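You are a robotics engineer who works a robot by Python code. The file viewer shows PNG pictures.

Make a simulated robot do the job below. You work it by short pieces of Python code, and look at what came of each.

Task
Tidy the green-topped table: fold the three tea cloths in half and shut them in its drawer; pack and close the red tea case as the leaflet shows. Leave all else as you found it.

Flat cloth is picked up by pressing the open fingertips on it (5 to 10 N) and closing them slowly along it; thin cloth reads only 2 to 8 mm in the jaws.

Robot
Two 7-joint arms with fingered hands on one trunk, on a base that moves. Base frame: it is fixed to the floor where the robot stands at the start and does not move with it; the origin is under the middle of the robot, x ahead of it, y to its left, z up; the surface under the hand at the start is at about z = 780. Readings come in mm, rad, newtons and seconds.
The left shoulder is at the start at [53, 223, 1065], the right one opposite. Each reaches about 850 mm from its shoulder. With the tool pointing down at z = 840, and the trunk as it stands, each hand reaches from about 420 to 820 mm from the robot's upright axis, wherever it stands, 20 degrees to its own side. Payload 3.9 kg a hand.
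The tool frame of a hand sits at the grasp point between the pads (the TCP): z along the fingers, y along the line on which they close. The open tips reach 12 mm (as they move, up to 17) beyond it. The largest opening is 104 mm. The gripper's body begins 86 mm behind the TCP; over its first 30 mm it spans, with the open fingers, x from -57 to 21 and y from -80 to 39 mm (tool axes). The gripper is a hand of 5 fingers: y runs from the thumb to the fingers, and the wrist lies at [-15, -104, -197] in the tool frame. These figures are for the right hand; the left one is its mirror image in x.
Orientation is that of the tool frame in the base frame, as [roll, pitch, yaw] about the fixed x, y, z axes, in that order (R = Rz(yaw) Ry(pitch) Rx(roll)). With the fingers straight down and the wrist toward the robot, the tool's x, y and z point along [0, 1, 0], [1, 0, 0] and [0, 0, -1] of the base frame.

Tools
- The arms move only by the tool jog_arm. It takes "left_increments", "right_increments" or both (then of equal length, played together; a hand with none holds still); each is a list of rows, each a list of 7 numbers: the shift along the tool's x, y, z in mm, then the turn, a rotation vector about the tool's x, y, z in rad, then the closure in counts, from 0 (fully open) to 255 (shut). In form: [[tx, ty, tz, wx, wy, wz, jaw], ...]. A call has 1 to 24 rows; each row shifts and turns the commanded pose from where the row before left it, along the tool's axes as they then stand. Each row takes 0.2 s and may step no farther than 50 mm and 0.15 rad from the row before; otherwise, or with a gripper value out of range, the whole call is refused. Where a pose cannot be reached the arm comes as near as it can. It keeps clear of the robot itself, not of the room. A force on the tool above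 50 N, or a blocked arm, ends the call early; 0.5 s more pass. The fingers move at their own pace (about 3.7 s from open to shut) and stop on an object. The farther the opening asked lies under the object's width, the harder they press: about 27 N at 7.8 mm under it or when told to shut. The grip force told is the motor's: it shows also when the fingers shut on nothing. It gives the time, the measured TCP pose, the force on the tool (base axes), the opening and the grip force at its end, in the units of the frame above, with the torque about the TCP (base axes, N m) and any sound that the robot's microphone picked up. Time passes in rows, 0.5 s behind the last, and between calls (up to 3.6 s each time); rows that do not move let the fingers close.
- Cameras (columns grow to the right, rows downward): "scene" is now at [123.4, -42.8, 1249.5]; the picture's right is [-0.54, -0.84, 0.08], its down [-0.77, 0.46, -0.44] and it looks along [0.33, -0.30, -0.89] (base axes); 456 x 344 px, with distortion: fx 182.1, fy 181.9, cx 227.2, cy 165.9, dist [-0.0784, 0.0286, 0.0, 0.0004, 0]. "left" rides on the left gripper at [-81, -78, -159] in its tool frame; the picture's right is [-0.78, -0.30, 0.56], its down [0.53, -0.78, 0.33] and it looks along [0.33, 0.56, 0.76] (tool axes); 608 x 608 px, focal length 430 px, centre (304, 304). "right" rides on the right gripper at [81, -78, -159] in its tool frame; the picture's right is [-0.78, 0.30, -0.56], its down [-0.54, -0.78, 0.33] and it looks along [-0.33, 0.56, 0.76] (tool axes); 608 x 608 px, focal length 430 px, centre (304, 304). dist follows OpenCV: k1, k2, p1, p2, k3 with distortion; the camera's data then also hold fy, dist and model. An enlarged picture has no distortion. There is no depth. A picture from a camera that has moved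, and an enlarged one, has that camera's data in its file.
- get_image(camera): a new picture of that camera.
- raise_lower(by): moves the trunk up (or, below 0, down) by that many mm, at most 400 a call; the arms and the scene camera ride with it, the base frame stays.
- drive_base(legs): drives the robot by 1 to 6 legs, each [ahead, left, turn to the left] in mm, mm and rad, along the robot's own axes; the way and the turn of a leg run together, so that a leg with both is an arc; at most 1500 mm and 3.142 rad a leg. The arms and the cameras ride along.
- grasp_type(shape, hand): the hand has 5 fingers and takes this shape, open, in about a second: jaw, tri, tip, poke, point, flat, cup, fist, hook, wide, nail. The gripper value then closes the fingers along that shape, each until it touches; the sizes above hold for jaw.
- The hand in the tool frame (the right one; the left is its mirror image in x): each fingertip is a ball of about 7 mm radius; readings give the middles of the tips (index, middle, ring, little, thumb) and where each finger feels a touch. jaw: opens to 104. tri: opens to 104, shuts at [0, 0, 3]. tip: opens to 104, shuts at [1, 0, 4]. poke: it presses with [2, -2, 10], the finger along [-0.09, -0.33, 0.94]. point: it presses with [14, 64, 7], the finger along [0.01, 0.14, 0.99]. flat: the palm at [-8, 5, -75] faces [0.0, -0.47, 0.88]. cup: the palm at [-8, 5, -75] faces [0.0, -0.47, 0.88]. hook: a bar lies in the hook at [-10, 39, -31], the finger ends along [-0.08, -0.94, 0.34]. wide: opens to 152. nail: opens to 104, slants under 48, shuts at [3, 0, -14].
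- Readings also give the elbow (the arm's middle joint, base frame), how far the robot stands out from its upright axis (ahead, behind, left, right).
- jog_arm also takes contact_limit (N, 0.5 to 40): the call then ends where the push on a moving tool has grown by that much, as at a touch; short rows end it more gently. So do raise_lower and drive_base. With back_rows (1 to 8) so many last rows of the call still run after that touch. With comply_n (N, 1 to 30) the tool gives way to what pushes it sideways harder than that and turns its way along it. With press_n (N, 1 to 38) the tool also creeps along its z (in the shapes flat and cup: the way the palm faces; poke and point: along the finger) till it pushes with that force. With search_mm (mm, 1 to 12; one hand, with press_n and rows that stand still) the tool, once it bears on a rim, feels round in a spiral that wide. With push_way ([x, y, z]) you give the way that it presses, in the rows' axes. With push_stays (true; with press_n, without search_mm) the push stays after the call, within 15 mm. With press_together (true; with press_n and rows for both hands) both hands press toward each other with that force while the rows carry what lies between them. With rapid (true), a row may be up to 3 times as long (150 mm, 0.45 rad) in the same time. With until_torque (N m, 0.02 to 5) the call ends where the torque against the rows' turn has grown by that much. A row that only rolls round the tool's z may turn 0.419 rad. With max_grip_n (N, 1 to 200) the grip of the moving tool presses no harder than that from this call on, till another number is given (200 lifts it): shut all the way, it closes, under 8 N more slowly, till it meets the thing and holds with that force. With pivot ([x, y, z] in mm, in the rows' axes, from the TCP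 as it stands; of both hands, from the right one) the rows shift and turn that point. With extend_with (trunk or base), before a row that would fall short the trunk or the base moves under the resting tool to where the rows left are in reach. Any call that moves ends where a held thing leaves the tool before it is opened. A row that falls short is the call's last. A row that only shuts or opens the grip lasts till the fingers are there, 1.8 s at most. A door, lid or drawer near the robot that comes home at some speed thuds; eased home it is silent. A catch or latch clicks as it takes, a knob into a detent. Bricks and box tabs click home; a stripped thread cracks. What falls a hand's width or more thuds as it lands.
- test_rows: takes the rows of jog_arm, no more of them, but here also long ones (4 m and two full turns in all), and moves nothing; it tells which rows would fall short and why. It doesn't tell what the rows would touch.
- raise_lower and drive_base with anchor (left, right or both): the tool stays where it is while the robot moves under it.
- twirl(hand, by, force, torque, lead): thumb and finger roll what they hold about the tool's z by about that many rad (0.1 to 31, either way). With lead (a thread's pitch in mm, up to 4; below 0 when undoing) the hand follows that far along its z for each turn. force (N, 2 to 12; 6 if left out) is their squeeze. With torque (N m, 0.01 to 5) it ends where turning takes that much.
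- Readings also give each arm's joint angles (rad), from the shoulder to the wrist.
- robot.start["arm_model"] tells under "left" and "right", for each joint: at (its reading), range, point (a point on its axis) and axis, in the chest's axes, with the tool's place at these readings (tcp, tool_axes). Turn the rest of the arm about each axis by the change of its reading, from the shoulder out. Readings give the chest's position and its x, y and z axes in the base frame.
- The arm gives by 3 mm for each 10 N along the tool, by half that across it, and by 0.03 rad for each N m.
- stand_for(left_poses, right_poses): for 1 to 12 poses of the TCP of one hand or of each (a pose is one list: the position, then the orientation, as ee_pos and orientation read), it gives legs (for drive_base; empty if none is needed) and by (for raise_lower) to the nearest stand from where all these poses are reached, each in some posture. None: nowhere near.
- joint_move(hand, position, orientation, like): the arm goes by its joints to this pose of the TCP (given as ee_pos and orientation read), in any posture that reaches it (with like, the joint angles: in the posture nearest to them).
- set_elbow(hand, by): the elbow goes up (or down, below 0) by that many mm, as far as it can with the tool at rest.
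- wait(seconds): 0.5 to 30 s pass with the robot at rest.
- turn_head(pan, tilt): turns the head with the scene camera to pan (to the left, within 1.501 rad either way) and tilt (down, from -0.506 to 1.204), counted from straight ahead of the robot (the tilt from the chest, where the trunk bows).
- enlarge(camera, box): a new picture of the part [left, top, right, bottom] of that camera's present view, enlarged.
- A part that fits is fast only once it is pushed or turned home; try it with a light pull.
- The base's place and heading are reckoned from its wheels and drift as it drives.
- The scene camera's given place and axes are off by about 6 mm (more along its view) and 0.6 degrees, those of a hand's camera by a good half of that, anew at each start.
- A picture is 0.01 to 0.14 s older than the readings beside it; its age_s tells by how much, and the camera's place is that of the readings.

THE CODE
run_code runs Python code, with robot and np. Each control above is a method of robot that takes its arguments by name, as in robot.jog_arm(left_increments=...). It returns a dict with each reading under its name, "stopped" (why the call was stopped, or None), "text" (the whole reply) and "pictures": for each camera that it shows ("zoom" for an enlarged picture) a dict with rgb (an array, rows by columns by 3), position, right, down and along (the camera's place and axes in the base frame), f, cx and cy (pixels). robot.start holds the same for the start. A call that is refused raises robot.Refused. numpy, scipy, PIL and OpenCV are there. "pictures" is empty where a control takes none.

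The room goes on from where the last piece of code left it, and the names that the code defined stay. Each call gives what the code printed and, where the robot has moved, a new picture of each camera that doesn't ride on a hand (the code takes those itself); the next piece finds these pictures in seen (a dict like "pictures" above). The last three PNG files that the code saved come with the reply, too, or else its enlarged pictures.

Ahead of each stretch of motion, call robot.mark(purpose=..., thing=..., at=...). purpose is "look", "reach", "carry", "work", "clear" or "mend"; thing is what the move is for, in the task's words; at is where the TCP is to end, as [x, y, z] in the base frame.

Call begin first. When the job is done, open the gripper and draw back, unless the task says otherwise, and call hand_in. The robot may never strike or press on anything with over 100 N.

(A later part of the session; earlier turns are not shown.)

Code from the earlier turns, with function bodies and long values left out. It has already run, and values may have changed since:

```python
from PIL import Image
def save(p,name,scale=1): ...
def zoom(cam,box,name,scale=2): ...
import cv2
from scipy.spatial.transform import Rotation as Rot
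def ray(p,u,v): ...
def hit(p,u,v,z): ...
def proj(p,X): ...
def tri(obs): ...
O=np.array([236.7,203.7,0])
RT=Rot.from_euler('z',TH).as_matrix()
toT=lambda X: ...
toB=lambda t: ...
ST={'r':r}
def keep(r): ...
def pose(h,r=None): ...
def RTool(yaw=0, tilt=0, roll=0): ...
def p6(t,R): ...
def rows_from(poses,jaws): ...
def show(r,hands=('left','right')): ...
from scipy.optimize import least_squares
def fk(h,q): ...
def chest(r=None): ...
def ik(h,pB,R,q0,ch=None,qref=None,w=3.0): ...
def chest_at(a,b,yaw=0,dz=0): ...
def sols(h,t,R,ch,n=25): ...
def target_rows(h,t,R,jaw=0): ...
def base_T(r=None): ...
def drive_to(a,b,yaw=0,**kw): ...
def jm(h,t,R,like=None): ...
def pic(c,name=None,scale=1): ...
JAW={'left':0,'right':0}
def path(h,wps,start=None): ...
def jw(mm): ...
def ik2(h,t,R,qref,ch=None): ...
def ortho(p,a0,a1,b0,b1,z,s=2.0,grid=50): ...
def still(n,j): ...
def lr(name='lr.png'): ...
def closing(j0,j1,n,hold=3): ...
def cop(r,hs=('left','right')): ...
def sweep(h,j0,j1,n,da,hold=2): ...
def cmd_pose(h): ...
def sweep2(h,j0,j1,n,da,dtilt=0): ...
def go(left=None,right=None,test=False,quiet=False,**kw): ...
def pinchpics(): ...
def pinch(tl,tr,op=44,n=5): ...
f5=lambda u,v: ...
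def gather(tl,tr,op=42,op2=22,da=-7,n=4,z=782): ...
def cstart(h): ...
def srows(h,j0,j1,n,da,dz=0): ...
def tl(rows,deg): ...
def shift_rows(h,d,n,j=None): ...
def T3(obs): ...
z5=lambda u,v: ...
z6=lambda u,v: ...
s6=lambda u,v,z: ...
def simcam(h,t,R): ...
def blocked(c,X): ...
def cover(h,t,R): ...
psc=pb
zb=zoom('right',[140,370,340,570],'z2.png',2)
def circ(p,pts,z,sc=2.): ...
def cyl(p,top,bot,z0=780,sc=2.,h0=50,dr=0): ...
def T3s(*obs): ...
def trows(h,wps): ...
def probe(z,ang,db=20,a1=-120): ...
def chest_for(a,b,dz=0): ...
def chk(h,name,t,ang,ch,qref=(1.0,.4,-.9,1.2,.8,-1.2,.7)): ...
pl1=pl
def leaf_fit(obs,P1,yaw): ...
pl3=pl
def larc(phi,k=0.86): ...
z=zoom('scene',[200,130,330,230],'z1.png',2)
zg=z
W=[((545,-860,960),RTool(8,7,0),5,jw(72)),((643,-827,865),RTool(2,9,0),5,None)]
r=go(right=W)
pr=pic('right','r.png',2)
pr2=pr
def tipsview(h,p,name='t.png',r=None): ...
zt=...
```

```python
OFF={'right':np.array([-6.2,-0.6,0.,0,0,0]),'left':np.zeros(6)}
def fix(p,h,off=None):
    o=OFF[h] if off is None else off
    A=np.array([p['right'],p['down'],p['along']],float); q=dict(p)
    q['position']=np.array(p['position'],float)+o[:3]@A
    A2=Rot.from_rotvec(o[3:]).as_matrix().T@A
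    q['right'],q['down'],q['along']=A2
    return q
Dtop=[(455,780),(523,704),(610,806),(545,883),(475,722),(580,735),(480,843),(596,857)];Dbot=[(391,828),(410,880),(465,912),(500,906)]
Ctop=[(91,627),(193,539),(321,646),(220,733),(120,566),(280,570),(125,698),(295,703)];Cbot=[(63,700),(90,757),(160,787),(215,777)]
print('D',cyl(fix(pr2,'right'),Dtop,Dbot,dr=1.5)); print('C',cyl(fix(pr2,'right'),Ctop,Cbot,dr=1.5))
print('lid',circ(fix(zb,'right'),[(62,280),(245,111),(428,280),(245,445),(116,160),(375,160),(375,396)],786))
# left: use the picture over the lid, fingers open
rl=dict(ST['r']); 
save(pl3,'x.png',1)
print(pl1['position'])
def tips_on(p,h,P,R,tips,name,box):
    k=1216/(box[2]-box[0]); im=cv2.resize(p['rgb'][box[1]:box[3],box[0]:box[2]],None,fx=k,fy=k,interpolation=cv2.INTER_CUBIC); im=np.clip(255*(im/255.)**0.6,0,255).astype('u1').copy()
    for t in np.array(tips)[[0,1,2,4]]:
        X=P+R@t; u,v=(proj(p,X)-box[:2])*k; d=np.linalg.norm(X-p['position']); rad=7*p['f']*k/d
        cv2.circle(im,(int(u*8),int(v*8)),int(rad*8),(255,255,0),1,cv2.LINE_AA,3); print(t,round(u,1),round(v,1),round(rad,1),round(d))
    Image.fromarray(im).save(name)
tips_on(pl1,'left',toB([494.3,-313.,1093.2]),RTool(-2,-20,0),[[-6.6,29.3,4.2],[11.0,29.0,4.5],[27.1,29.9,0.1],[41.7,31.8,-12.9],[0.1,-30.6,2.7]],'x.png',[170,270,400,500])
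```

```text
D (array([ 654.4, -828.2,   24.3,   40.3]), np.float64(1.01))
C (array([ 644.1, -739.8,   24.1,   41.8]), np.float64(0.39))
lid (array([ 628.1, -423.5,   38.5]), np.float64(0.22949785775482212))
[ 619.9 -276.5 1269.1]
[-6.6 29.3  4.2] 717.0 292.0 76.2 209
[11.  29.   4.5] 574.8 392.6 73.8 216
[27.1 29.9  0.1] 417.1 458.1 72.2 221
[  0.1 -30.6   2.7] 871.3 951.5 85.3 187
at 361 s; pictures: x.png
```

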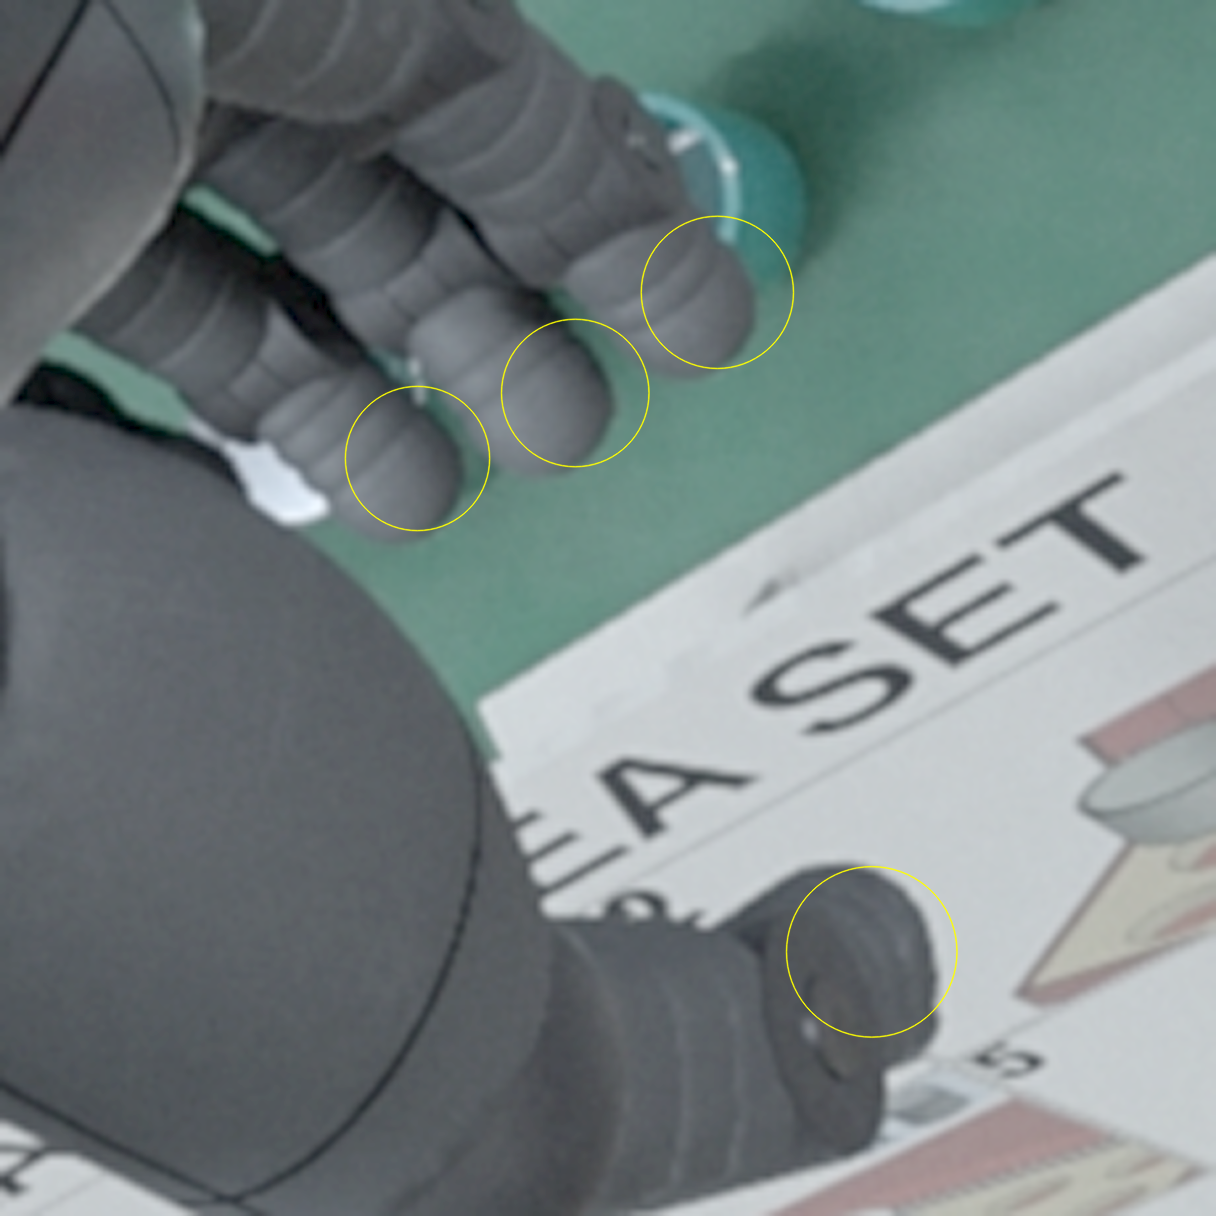

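```python
OFF['left']=np.array([3.2,-0.8,0,0,0,0.])
print('lid by left',circ(fix(pl1,'left'),[(803,395),(882,319),(952,383),(870,461)],786))
r=go(right=[((651.5,-828,838),RTool(2,9,0),2,None),((653.5,-828,813),RTool(2,9,0),2,jw(66))])
r=keep(robot.jog_arm(right_increments=still(1,jw(36)),max_grip_n=8)); JAW['right']=jw(36); show(r,['right']); print(r['right_fingertips'])
pr=pic('right','r.png',2)
```

```text
lid by left (array([ 625. , -421.9,   39.1]), np.float64(0.09035262201229699))
stopped: None t 362.2 base [ -38.7 -540.6] -0.001 chest [ -62.2 -539.7 1256.3]
  right T [ 654.1 -828.4  813.3] z [0.16, -0.0, -0.99] y [0.99, 0.03, 0.16] F [-0.2 -0.6  0.4] w 64.5 g 0.1 elb [ 224.6 -858.1 1067. ] q [0.874, 0.337, -0.661, 0.654, 0.618, -0.571, 0.113]
  > left_touch: [[-7.0, 26.9, 4.5], [10.3, 27.3, 3.2], [26.6, 25.6, 0.7], -, [0.0, -31.9, -13.6]]
  > right joints allow a turn about the tool's z of: [0.873, 0.0]
stopped: None t 363.3 base [ -38.7 -540.6] -0.001 chest [ -62.1 -539.8 1256.3]
  right T [ 654.  -828.7  813.4] z [0.16, -0.0, -0.99] y [0.99, 0.03, 0.16] F [ 0.2 -0.6  0.4] w 41.3 g 8.0 elb [ 224.6 -858.1 1067. ] q [0.873, 0.337, -0.661, 0.656, 0.616, -0.571, 0.115]
  > left_mean force: [1.89, -2.54, 1.02]
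  > left_touch: [[-5.9, 27.3, 4.1], [9.8, 26.9, 3.1], [26.9, 25.8, 0.7], -, [-0.6, -30.8, -13.1]]
  > right_mean force: [-0.19, -0.54, 0.36]
  > right_touch: [[7.6, 22.9, 2.5], [-8.2, 21.4, 2.5], -, -, [1.3, -23.5, 4.2]]
  > right joints allow a turn about the tool's z of: [0.873, 0.0]
[[8.9, 27.3, 3.9], [-8.7, 27.8, 4.1], [-25.1, -6.6, -59.5], [-36.0, -8.1, -64.4], [-0.8, -27.1, 2.8]]
at 363 s; pictures: scene, r.png
```

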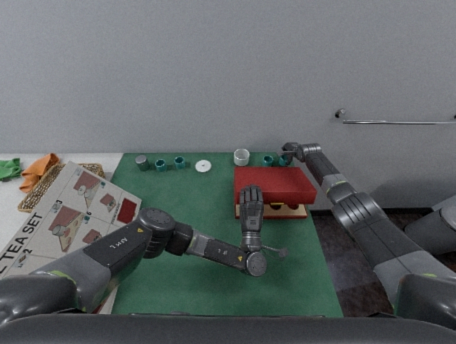

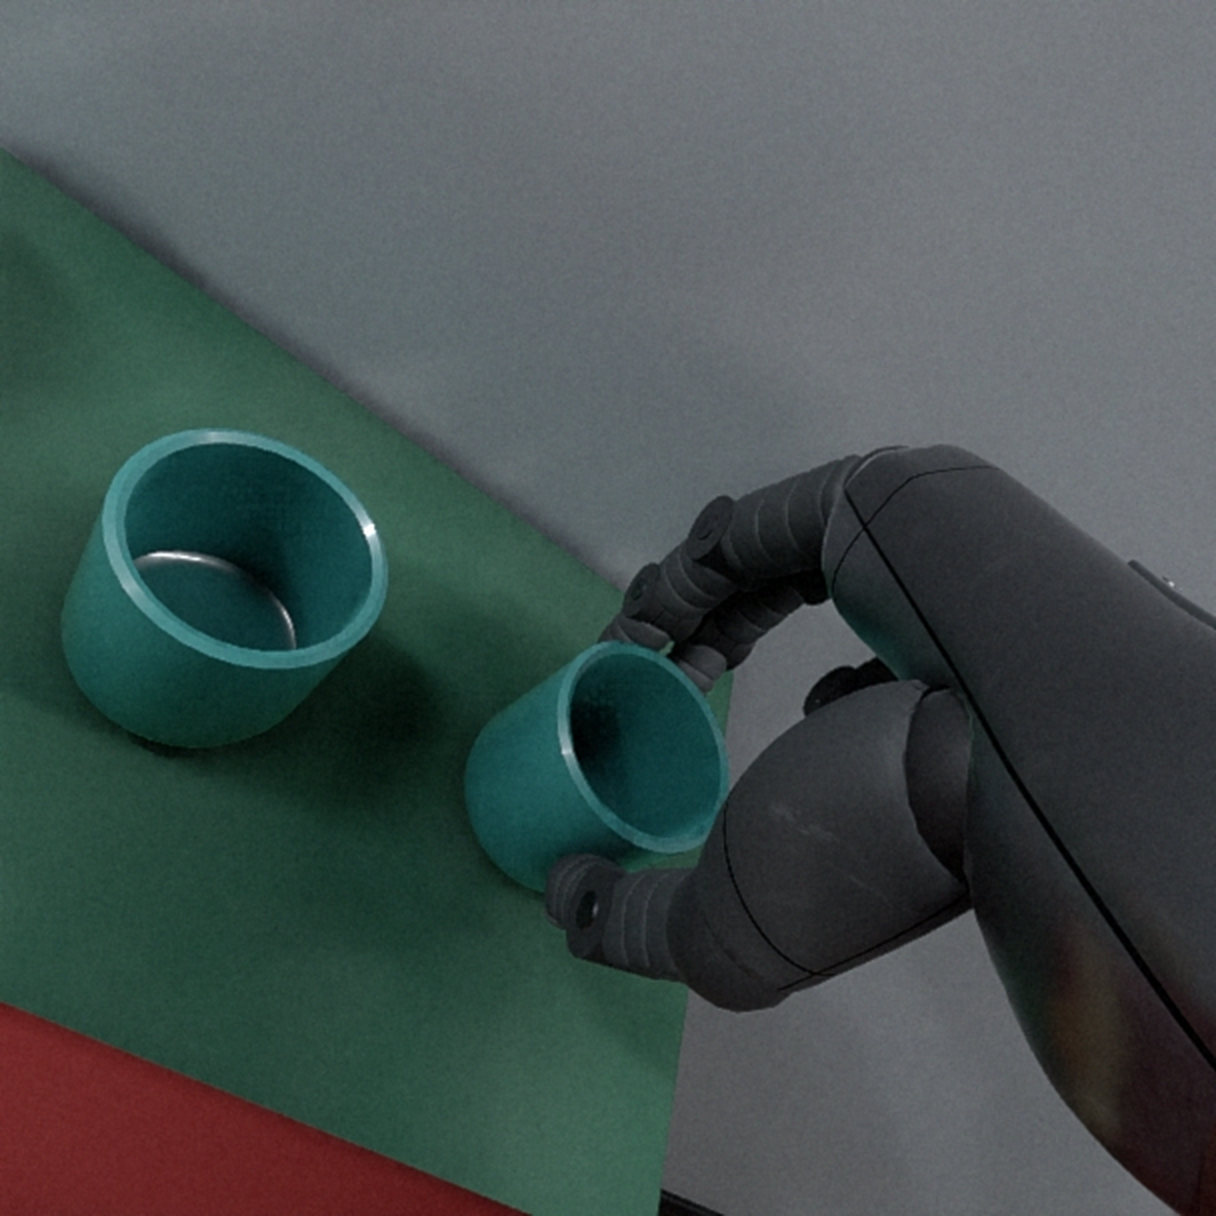

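```python
robot.mark(purpose='carry',thing='cup, out from behind the case',at=toB([200,-832,813]).tolist())
W=[((645,-828,870),RTool(2,9,0),3,None),((530,-830,962),RTool(8,9,0),4,None),((385,-832,988),RTool(16,9,0),4,None),((240,-832,935),RTool(25,9,0),5,None),((200,-832,835),RTool(25,9,0),5,None)]
go(right=W+[((200,-832,813),RTool(25,9,0),2,None)],test=True)
r=go(right=W)
pr=pic('right','r.png',1)
r=go(right=[((200,-832,811.5),RTool(25,9,0),4,None)],contact_limit=3)
pr=pic('right','r2.png',1)
```

```text
every row is in reach
right_increments 23 43.5 0.035
stopped: None t 368.7 base [ -38.7 -540.6] -0.001 chest [ -64.1 -541.1 1255.7]
  right T [ 200.2 -833.9  836.3] z [0.14, 0.07, -0.99] y [0.89, 0.42, 0.15] F [ 0.3 -0.5  0. ] w 41.3 g 8.0 elb [  -17.  -1088.4  1233. ] q [0.131, 1.555, -1.262, 2.283, -0.665, -0.49, 1.752]
  > left_touch: [[-6.1, 28.4, 3.7], [10.4, 26.1, 3.9], [27.5, 26.4, 0.8], -, [0.3, -29.8, -12.4]]
  > right_touch: [[8.1, 22.6, 3.5], [-6.6, 22.0, 1.8], -, -, [0.8, -22.1, 4.3]]
  > right joints allow a turn about the tool's z of: [2.094, -4.538]
stopped: stopped in row 4 (right hand): the force on the tool changed by as much as was asked; the commanded pose now lies on the row's line, as far along as the tool got t 370.6 base [ -38.7 -540.6] -0.001 chest [ -64.1 -540.7 1255.6]
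  right T [ 200.7 -831.9  813.2] z [0.14, 0.07, -0.99] y [0.89, 0.42, 0.15] F [ 0.  -0.6  1.4] w 41.3 g 8.6 elb [  -15.5 -1086.   1211. ] q [0.115, 1.487, -1.269, 2.217, -0.705, -0.49, 1.765]
  > left_touch: [[-6.4, 28.3, 4.2], [10.2, 26.2, 4.3], [27.7, 26.2, 1.0], -, [-0.1, -29.9, -12.5]]
  > right_touch: [[7.6, 23.2, 2.5], [-7.0, 22.5, 2.3], -, -, [0.3, -23.4, 3.2]]
  > right joints allow a turn about the tool's z of: [2.269, -4.538]
  > stopped in row 4 (right hand): the force on the tool changed by as much as was asked; the commanded pose now lies on the row's line, as far along as the tool got
at 371 s; pictures: scene, r.png, r2.png
```

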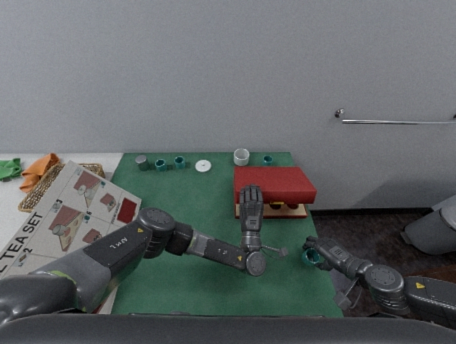

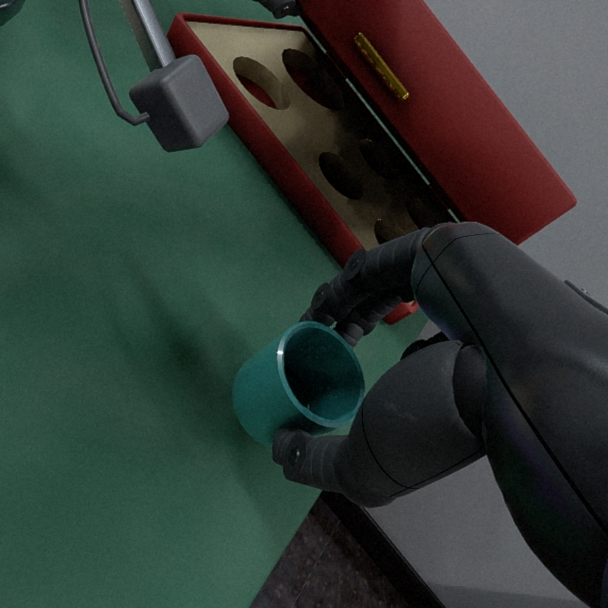

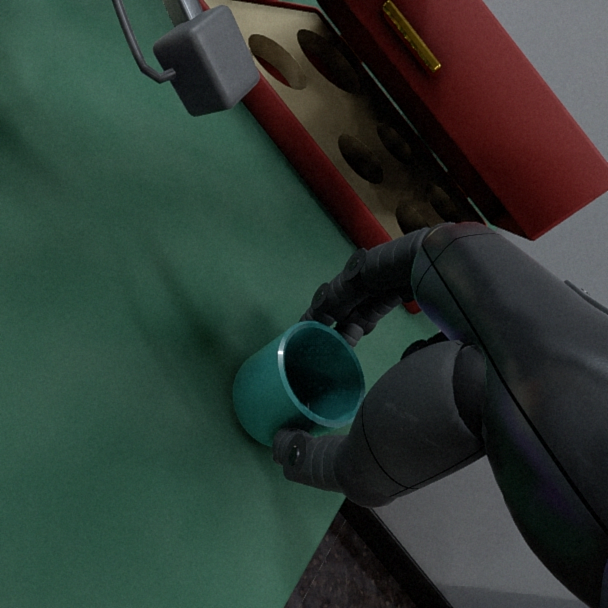

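```python
robot.mark(purpose='clear',thing='cup',at=toB([200,-832,865]).tolist())
r=keep(robot.jog_arm(right_increments=still(1,jw(68)))); JAW['right']=jw(68)
robot.mark(purpose='reach',thing='second cup behind the case',at=toB([643.5,-740,813]).tolist())
W=[((203,-832,865),RTool(25,9,0),2,None),((270,-820,950),RTool(19,9,0),3,None),((400,-790,975),RTool(12,9,0),4,None),((560,-755,935),RTool(5,8,0),5,None),((638,-741,855),RTool(2,8,0),5,None)]
go(right=W+[((643.5,-740,813),RTool(2,8,0),3,None)],test=True)
r=go(right=W)
pr=pic('right','r.png',2)
```

```text
every row is in reach
right_increments 22 41.9 0.035
stopped: None t 376.9 base [ -38.7 -540.6] -0.001 chest [ -62.  -539.4 1256.2]
  right T [ 638.5 -741.8  854.9] z [0.14, 0.0, -0.99] y [0.99, 0.03, 0.14] F [ 0.2 -0.4  0.4] w 68.1 g 0.0 elb [ 224.8 -864.1 1071. ] q [0.894, 0.367, -0.885, 0.977, 0.469, -0.794, 0.534]
  > left_touch: [[-5.7, 27.8, 3.4], [10.3, 26.7, 4.0], [26.7, 26.6, 0.5], -, [-0.1, -30.3, -13.0]]
  > right joints allow a turn about the tool's z of: [1.222, -0.873]
at 377 s; pictures: scene, r.png
```

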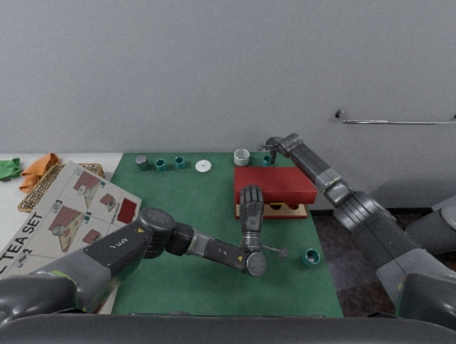

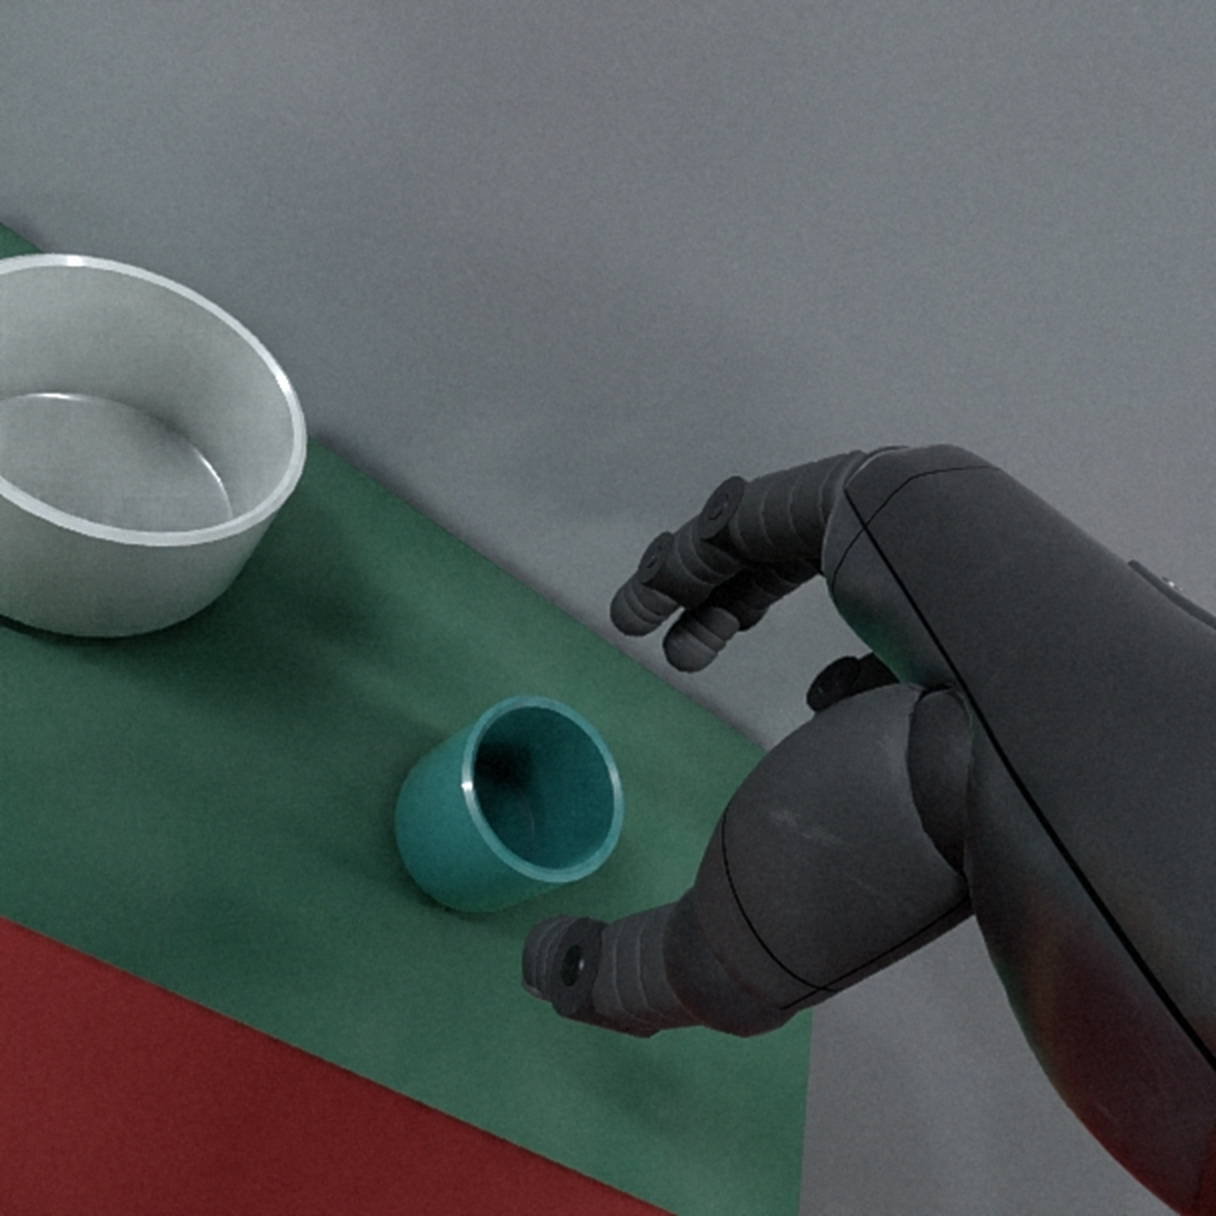

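```python
pr3=pr; pf=fix(pr,'right')
c=cyl(pf,[(461,772),(530,696),(623,802),(555,883),(482,713),(592,728),(485,840),(608,855)],[(395,828),(414,880),(470,912),(505,906)],dr=1.5); print('C',c)
print('pot',cyl(pf,[(0,260),(70,254),(170,280),(250,332),(306,430),(280,505),(165,546),(70,530),(0,495)],[(0,615),(100,638),(180,621)],dr=1.5))
ca,cb=c[0][:2]
r=go(right=[((ca-2,cb,835),RTool(2,8,0),2,None),((ca-.8,cb,813),RTool(2,8,0),2,jw(65))])
r=keep(robot.jog_arm(right_increments=still(1,jw(36)))); JAW['right']=jw(36); show(r,['right'])
assert 38<r['right_grip_width']<46 and r['right_grasp_force']>6
robot.mark(purpose='carry',thing='second cup, out from behind the case',at=toB([285,-828,813]).tolist())
W=[((636,-742,870),RTool(2,8,0),3,None),((530,-772,962),RTool(9,8,0),4,None),((390,-812,988),RTool(17,8,0),4,None),((298,-828,940),RTool(24,8,0),4,None),((285,-828,830),RTool(25,8,0),5,None)]
r=go(right=W)
r=go(right=[((285,-828,811.5),RTool(25,8,0),3,None)],contact_limit=3)
pr=pic('right','r2.png',1)
```

```text
C (array([ 644.7, -740.6,   24.4,   40.4]), np.float64(1.01))
pot (array([ 667.1, -612. ,   37.6,   49.1]), np.float64(0.2))
stopped: None t 378.2 base [ -38.7 -540.6] -0.001 chest [ -62.  -539.4 1256.2]
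  right T [ 643.2 -739.8  813.5] z [0.14, 0.0, -0.99] y [0.99, 0.04, 0.14] F [-0.1 -0.5  0.4] w 64.7 g 0.1 elb [ 227.4 -842.2 1063. ] q [0.88, 0.297, -0.888, 0.803, 0.452, -0.654, 0.506]
  > left_touch: [[-6.2, 28.2, 4.0], [11.4, 27.1, 3.2], [27.9, 26.7, 1.3], -, [-0.4, -31.7, -12.7]]
  > right joints allow a turn about the tool's z of: [0.873, -0.175]
stopped: None t 379.4 base [ -38.7 -540.6] -0.001 chest [ -61.9 -539.4 1256.2]
  right T [ 643.5 -740.7  813.4] z [0.14, 0.0, -0.99] y [0.99, 0.03, 0.14] F [-0.2 -0.6  0.7] w 43.7 g 7.8 elb [ 227.4 -842.2 1064. ] q [0.881, 0.297, -0.888, 0.801, 0.452, -0.654, 0.504]
  > left_mean force: [2.22, -2.01, 0.09]
  > left_touch: [[-5.4, 27.6, 3.7], [10.9, 26.9, 3.7], [26.4, 26.5, 1.3], -, [0.1, -31.3, -13.2]]
  > right_mean force: [-0.16, -0.56, 0.51]
  > right_touch: [[7.4, 23.3, 4.1], [-7.5, 23.5, 3.8], -, -, [1.7, -23.5, 3.1]]
  > right joints allow a turn about the tool's z of: [0.873, -0.175]
stopped: None t 383.9 base [ -38.7 -540.6] -0.001 chest [ -63.7 -540.7 1255.5]
  right T [ 284.1 -827.3  829.9] z [0.13, 0.06, -0.99] y [0.9, 0.41, 0.14] F [ 0.  -0.6  0. ] w 42.1 g 7.9 elb [   -5.9 -1078.   1175. ] q [0.101, 1.365, -0.93, 2.135, 0.072, -0.428, 1.07]
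  > left_touch: [[-6.3, 27.0, 3.5], [10.3, 26.5, 3.4], [27.0, 25.8, 1.4], -, [0.0, -30.6, -12.2]]
  > right_touch: [[7.6, 24.4, 2.8], [-6.9, 23.0, 3.2], -, -, [1.9, -23.2, 4.3]]
  > right joints allow a turn about the tool's z of: [1.92, -0.175]
stopped: stopped in row 3 (right hand): the force on the tool changed by as much as was asked; the commanded pose now lies on the row's line, as far along as the tool got t 385.5 base [ -38.7 -540.6] -0.001 chest [ -63.7 -540.5 1255.5]
  right T [ 285.5 -827.6  813.1] z [0.12, 0.05, -0.99] y [0.9, 0.42, 0.14] F [ 0.  -0.2  1.8] w 42.1 g 8.4 elb [   -5.5 -1074.8  1161. ] q [0.098, 1.323, -0.941, 2.084, 0.059, -0.412, 1.044]
  > left_touch: [[-7.6, 27.3, 4.1], [9.9, 26.0, 3.7], [27.4, 26.1, 1.4], -, [-0.2, -30.9, -14.2]]
  > right_touch: [[7.8, 23.7, 2.5], [-7.1, 23.5, 3.6], -, -, [1.8, -22.8, 3.1]]
  > right joints allow a turn about the tool's z of: [2.443, -0.175]
  > stopped in row 3 (right hand): the force on the tool changed by as much as was asked; the commanded pose now lies on the row's line, as far along as the tool got
at 386 s; pictures: scene, r2.png
```

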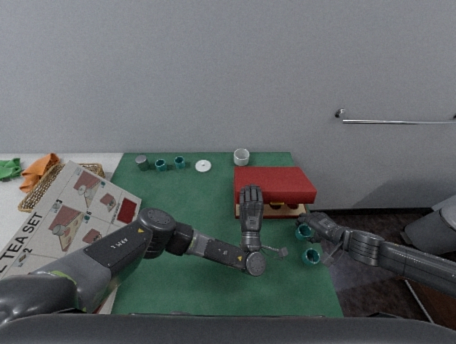

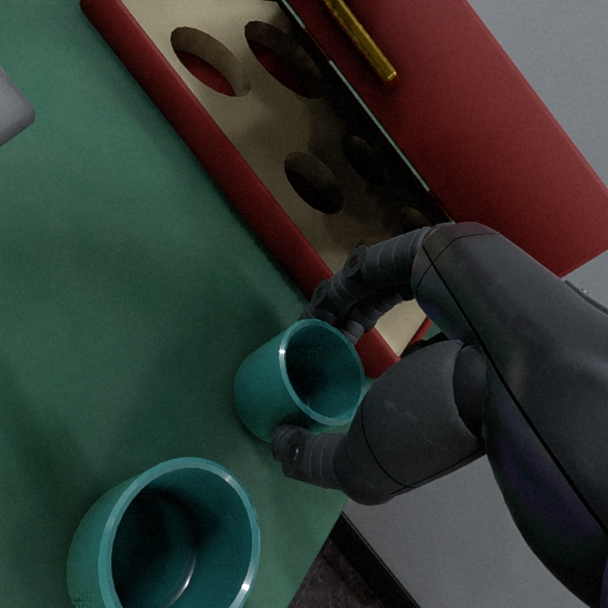

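```python
print('table back',[toT(hit(pf,u/2,v/2,780)).round(1) for u,v in [(320,443),(550,604),(760,750)]])
z=zoom('scene',[305,95,456,235],'z1.png',2)
ps=pic('scene')
print(toT(ps['position']))
```

```text
table back [array([ 731.8, -644.7,  780. ]), array([ 732.9, -737.2,  780. ]), array([ 734.5, -841.1,  780. ])]
[  39.  -541.4 1459.8]
at 386 s; pictures: z1.png
```

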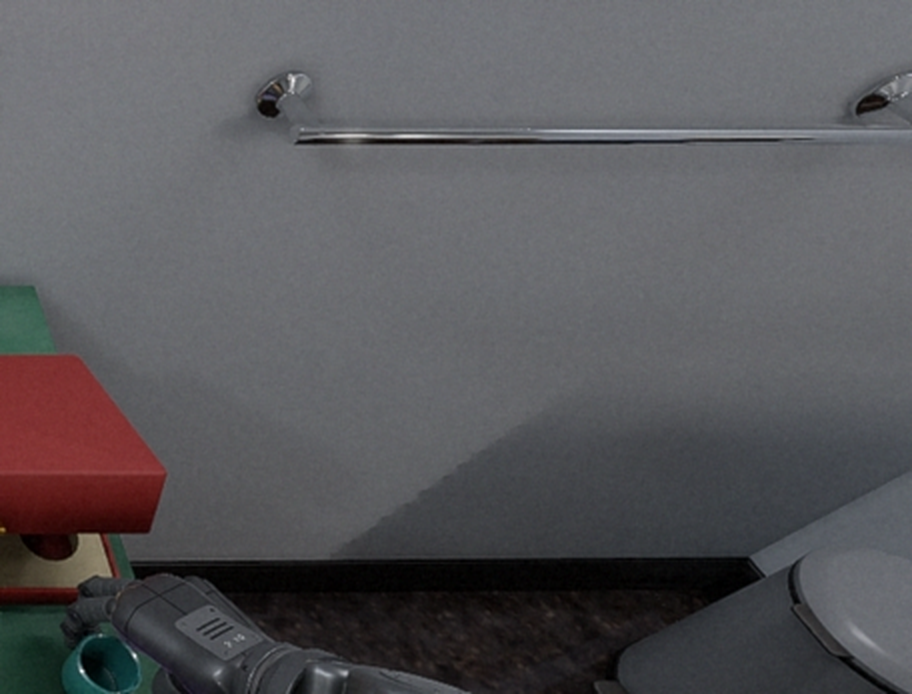

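```python
print('floor line',[toT(hit(z,u/2,v/2,0)).round() for u,v in [(260,592),(500,591),(700,590)]])
print('skirt top',[toT(hit(z,u/2,v/2,100)).round() for u,v in [(160,561),(500,559),(740,558)]])
print('table corner',toT(hit(z,35/2,287/2,780)))
p2=fix(pr2,'right'); print('skirt top by hand cam',[toT(hit(p2,u/2,v/2,100)).round() for u,v in [(555,1143),(715,1212)]])
print('rail rose',T3s((z,285,95),(psc,645,192)))
```

```text
floor line [array([  730., -1493.,     0.]), array([  729., -1928.,     0.]), array([  729., -2290.,     0.])]
skirt top [array([  741., -1278.,   100.]), array([  741., -1868.,   100.]), array([  741., -2284.,   100.])]
table corner [ 727.6 -880.7  780. ]
skirt top by hand cam [array([  750., -1306.,   100.]), array([  755., -1539.,   100.])]
rail rose ([723.4, -1042.8, 1027.5], [1.4, 1.4])
at 386 s; pictures: none, as the robot has not moved
```

```python
robot.mark(purpose='clear',thing='second cup',at=toB([287,-828,865]).tolist())
r=keep(robot.jog_arm(right_increments=still(1,jw(66)))); JAW['right']=jw(66)
robot.mark(purpose='reach',thing='white pot',at=toB([666,-612,819]).tolist())
W=[((285,-828,868),RTool(25,8,0),2,None),((305,-820,955),RTool(21,8,0),3,jw(93)),((430,-780,980),RTool(16,8,0),4,None),((590,-670,940),RTool(12,9,0),5,None),((660,-614,865),RTool(10,9,0),5,None)]
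go(right=W+[((666,-612,819),RTool(10,9,0),3,None)],test=True)
r=go(right=W); print(r['right_fingertips'])
pr=pic('right','r.png',2)
```

```text
every row is in reach
right_increments 22 44.6 0.023
stopped: None t 391.4 base [ -38.7 -540.6] -0.001 chest [ -61.4 -538.4 1255.7]
  right T [ 660.1 -614.3  865.2] z [0.15, 0.02, -0.99] y [0.97, 0.17, 0.15] F [-0.1 -0.5  0.3] w 92.8 g 0.1 elb [ 257.1 -777.9 1089. ] q [1.002, 0.099, -0.942, 0.735, 0.457, -0.726, 0.475]
  > left_touch: [[-7.3, 26.7, 3.9], [10.2, 25.8, 2.6], [28.4, 24.5, 0.0], -, [-0.3, -30.8, -14.1]]
  > right joints allow a turn about the tool's z of: [0.698, -0.349]
[[9.1, 53.0, 4.0], [-7.5, 53.3, 4.2], [-25.1, -7.0, -54.9], [-36.0, -8.2, -61.8], [-0.6, -54.2, 3.0]]
at 391 s; pictures: scene, r.png
```

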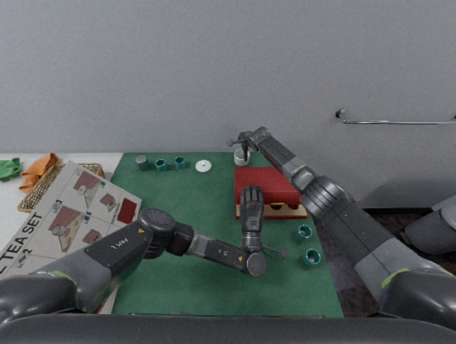

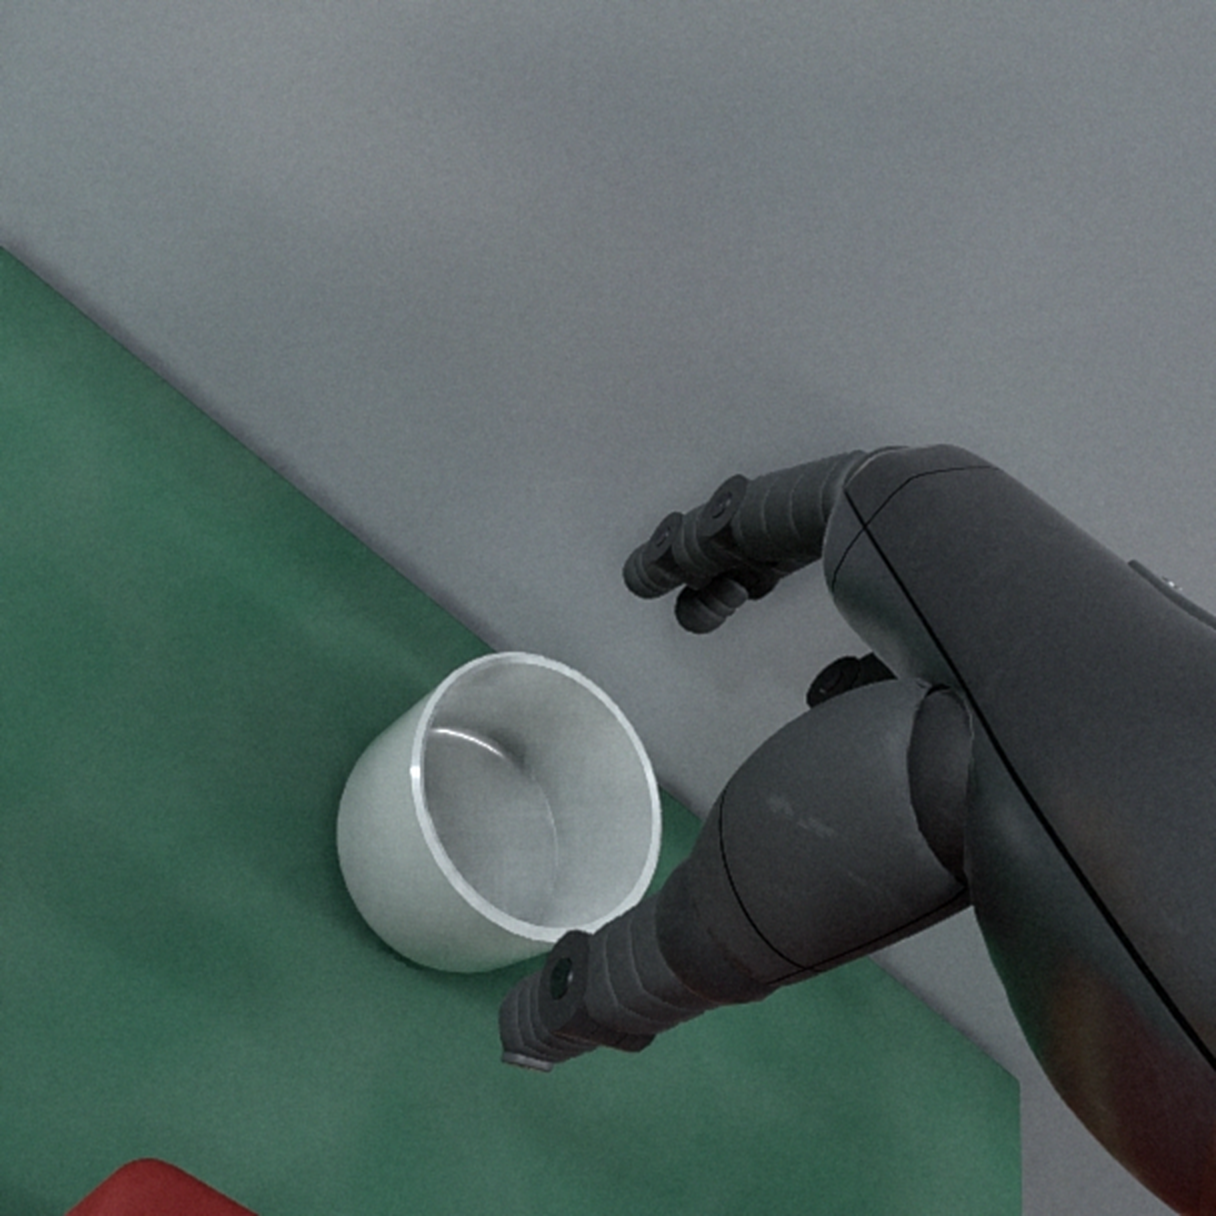

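```python
from scipy.ndimage import map_coordinates, gaussian_filter
def projv(p,X):
    X=np.asarray(X,float)-p['position']; w=X@p['along']; return np.stack([p['f']*(X@p['right'])/w+p['cx'],p.get('fy',p['f'])*(X@p['down'])/w+p['cy']],-1)
def ring(c,r,th,n=(0,0)):
    # c in T; n = slopes dz/da, dz/db
    d=np.stack([np.cos(th),np.sin(th),n[0]*np.cos(th)+n[1]*np.sin(th)],-1); d/=np.linalg.norm(d,axis=-1,keepdims=True)
    return (np.asarray(c)+np.asarray(r)[...,None]*d)@RT.T+O
def edges(p,c,r,th,w=2.5,pol=0,n=(0,0),chan=None):
    im=p['rgb'].astype(float); im=gaussian_filter(im,(0.8,0.8,0))
    dr=np.linspace(-w,w,41); pts=[]; st=[]
    for t in th:
        uv=projv(p,ring(c,r+dr,np.full_like(dr,t),n))
        if uv.min()<2 or uv[:,0].max()>im.shape[1]-3 or uv[:,1].max()>im.shape[0]-3: continue
        v=np.stack([map_coordinates(im[...,k],[uv[:,1]-.5,uv[:,0]-.5],order=1) for k in range(3)],-1)
        g=np.gradient(v,axis=0); s=np.linalg.norm(g,axis=1) if pol==0 else pol*(g.mean(1) if chan is None else g@np.array(chan,float))
        i=np.argmax(s[2:-2])+2; ww=np.clip(s[i-2:i+3]-0.5*s[i],0,None)
        if s[i]<=0.3: continue
        pts.append((uv[i-2:i+3]*ww[:,None]).sum(0)/ww.sum()); st.append(s[i])
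    return np.array(pts)
def onplane(p,uv,z):
    d=((uv[:,0]-p['cx'])/p['f'])[:,None]*np.array(p['right'])+((uv[:,1]-p['cy'])/p.get('fy',p['f']))[:,None]*np.array(p['down'])+np.array(p['along'])
    o=np.array(p['position']); return ((o+d*((z-o[2])/d[:,2])[:,None])-O)@RT
def fitc(p,c,r,arc=(0,360),w=2.5,pol=0,fixr=False,chan=None,it=2,draw=None):
    c=np.array(c,float); th=np.radians(np.arange(arc[0],arc[1],3.))
    for k in range(it):
        uv=edges(p,c,r,th,w if k==0 else min(w,1.2),pol,chan=chan); P=onplane(p,uv,c[2])[:,:2]
        s=least_squares(lambda x:np.linalg.norm(P-x[:2],axis=1)-(r if fixr else x[2]),np.r_[c[:2],r],loss='cauchy',f_scale=0.25)
        c[:2]=s.x[:2]; r=r if fixr else s.x[2]
    ok=np.abs(s.fun)<0.4
    if draw is not None: draw.append((uv,ok))
    return c.round(2),round(r,2),int(ok.sum()),len(ok),round(float(np.std(s.fun[ok])),2)
def drawpts(p,D,name='d.png',circles=()):
    k=1216/p['rgb'].shape[1]; im=cv2.resize(p['rgb'],None,fx=k,fy=k,interpolation=cv2.INTER_CUBIC).copy()
    for uv,ok in D:
        for (u,v),o in zip(uv*k,ok): cv2.circle(im,(int(u*8),int(v*8)),12,(255,255,0) if o else (255,0,255),-1,cv2.LINE_AA,3)
    for c,r,col in circles:
        th=np.linspace(0,2*np.pi,120); uv=projv(p,ring(c,np.full(120,r),th))*k
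        cv2.polylines(im,[(uv*8).astype(np.int32)],True,col,1,cv2.LINE_AA,3)
    Image.fromarray(im).save(name)
def zfix(h,box): return fix(robot.enlarge(camera=h,box=box)['pictures']['zoom'],h)
pr4=pr; zp=zfix('right',[150,305,350,505]); D=[]
print(fitc(zp,(667,-612,829),37.3,w=3,pol=-1,draw=D)); print(fitc(zp,(667,-612,781.5),37,arc=(60,200),w=3,pol=-1,draw=D))
print(fitc(fix(pr3,'right'),(667,-612,829),37.3,w=3,pol=-1))
drawpts(zp,D)
```

```text
(array([ 667.7, -613. ,  829. ]), np.float64(37.78), 107, 120, 0.11)
(array([ 669.1, -613.9,  781.5]), np.float64(38.12), 44, 47, 0.17)
(array([ 667.2, -612.2,  829. ]), np.float64(37.58), 84, 85, 0.17)
at 391 s; pictures: d.png
```

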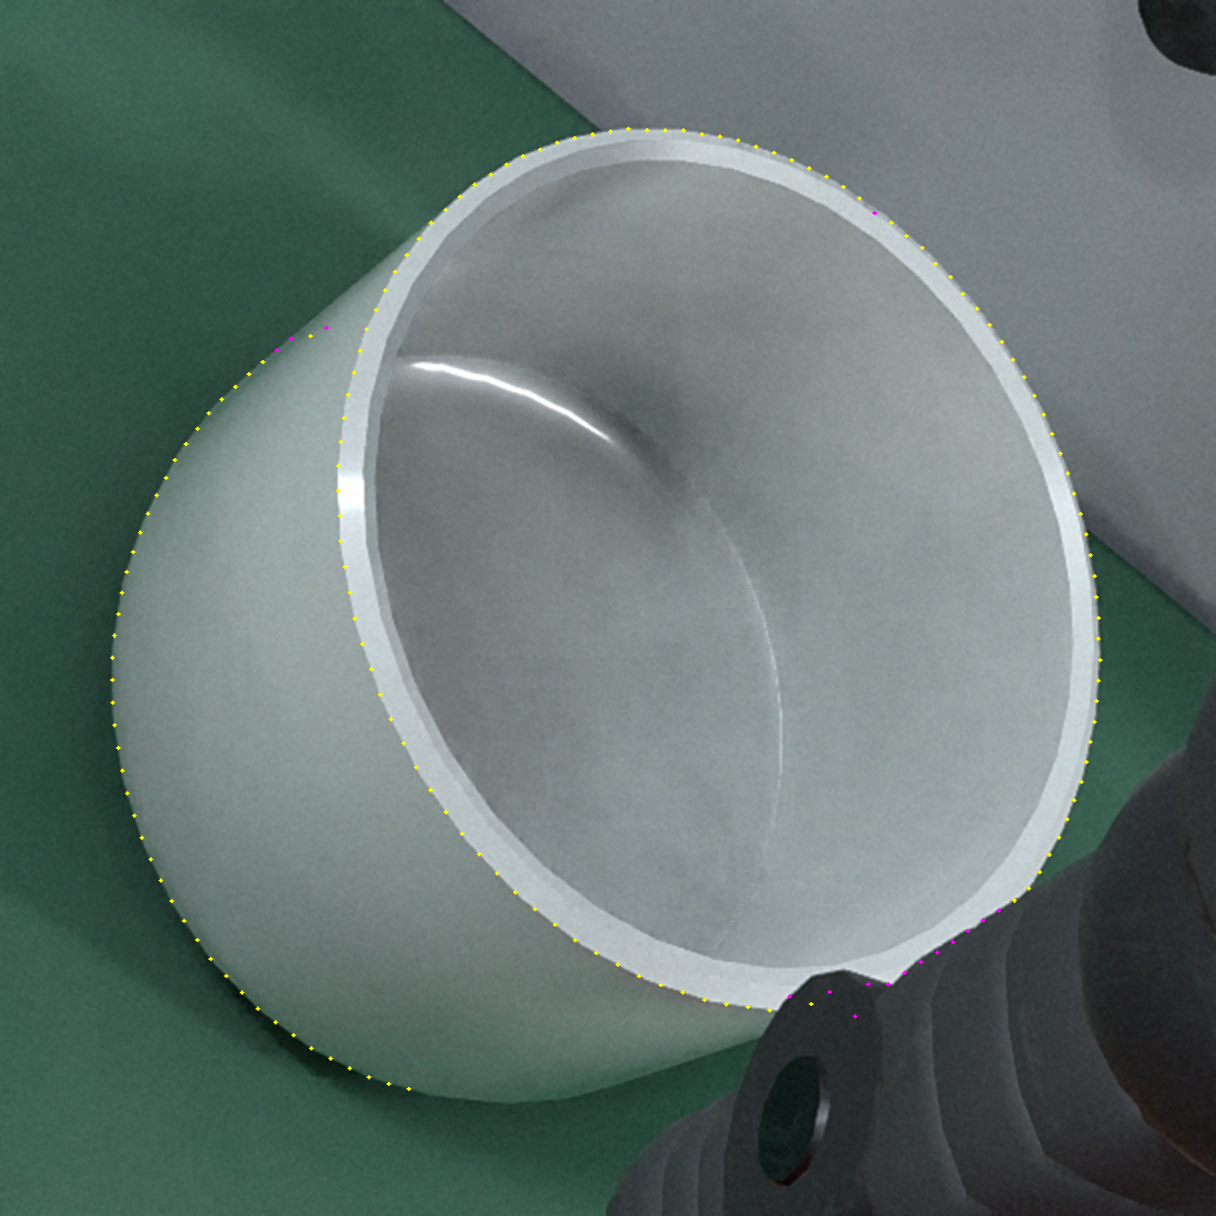

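```python
r=go(right=[((665,-612.6,842),RTool(10,9,0),2,None),((666.8,-612.4,821),RTool(10,9,0),2,None)],contact_limit=5)
assert not r['stopped']
r=keep(robot.jog_arm(right_increments=still(1,jw(62)),max_grip_n=10)); JAW['right']=jw(62); show(r,['right']); print(r['right_fingertips'])
zp0=zfix('right',[190,280,420,510]); D=[]; rp0=r
print(fitc(zp0,(667,-612,829),37.6,w=3,pol=-1,draw=D)); print(fitc(zp0,(667,-612,781.5),37,arc=(60,200),w=3,pol=-1,draw=D)); drawpts(zp0,D)
```

```text
stopped: None t 394.2 base [ -38.7 -540.6] -0.001 chest [ -61.6 -538.6 1255.7]
  right T [ 666.4 -612.2  820.2] z [0.15, 0.03, -0.99] y [0.97, 0.17, 0.16] F [-0.2 -0.4  0.9] w 92.8 g 0.0 elb [ 260.8 -736.3 1097. ] q [1.03, -0.028, -0.925, 0.396, 0.524, -0.51, 0.349]
  > left_touch: [[-6.6, 27.8, 4.8], [9.3, 26.9, 3.0], [27.3, 24.8, -0.8], -, [0.2, -31.8, -14.1]]
  > right joints allow a turn about the tool's z of: [0.349, 0.0]
stopped: None t 395.6 base [ -38.7 -540.6] -0.001 chest [ -61.5 -538.6 1255.7]
  right T [ 666.6 -612.3  820.3] z [0.15, 0.03, -0.99] y [0.97, 0.17, 0.16] F [ 0.4 -0.5  0.7] w 68.6 g 10.3 elb [ 260.8 -736.3 1097. ] q [1.03, -0.03, -0.925, 0.394, 0.525, -0.51, 0.347]
  > left_mean force: [2.28, -1.67, -0.71]
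  > left_touch: [[-7.1, 26.9, 4.1], [10.2, 26.1, 3.2], [27.9, 25.1, 0.2], -, [0.0, -31.2, -14.1]]
  > right_mean force: [-0.24, -0.48, 0.52]
  > right_touch: [[8.3, 35.4, 3.5], [-8.5, 35.4, 3.7], -, -, [-1.4, -38.1, 4.7]]
  > right joints allow a turn about the tool's z of: [0.349, 0.0]
[[8.8, 39.8, 4.1], [-8.0, 39.8, 4.0], [-24.2, -7.1, -59.9], [-34.6, -8.3, -67.2], [-0.3, -43.2, 2.5]]
(array([ 668.2, -613.2,  829. ]), np.float64(37.96), 82, 112, 0.12)
(array([ 669.5, -614.1,  781.5]), np.float64(38.05), 42, 47, 0.16)
at 396 s; pictures: scene, d.png
```

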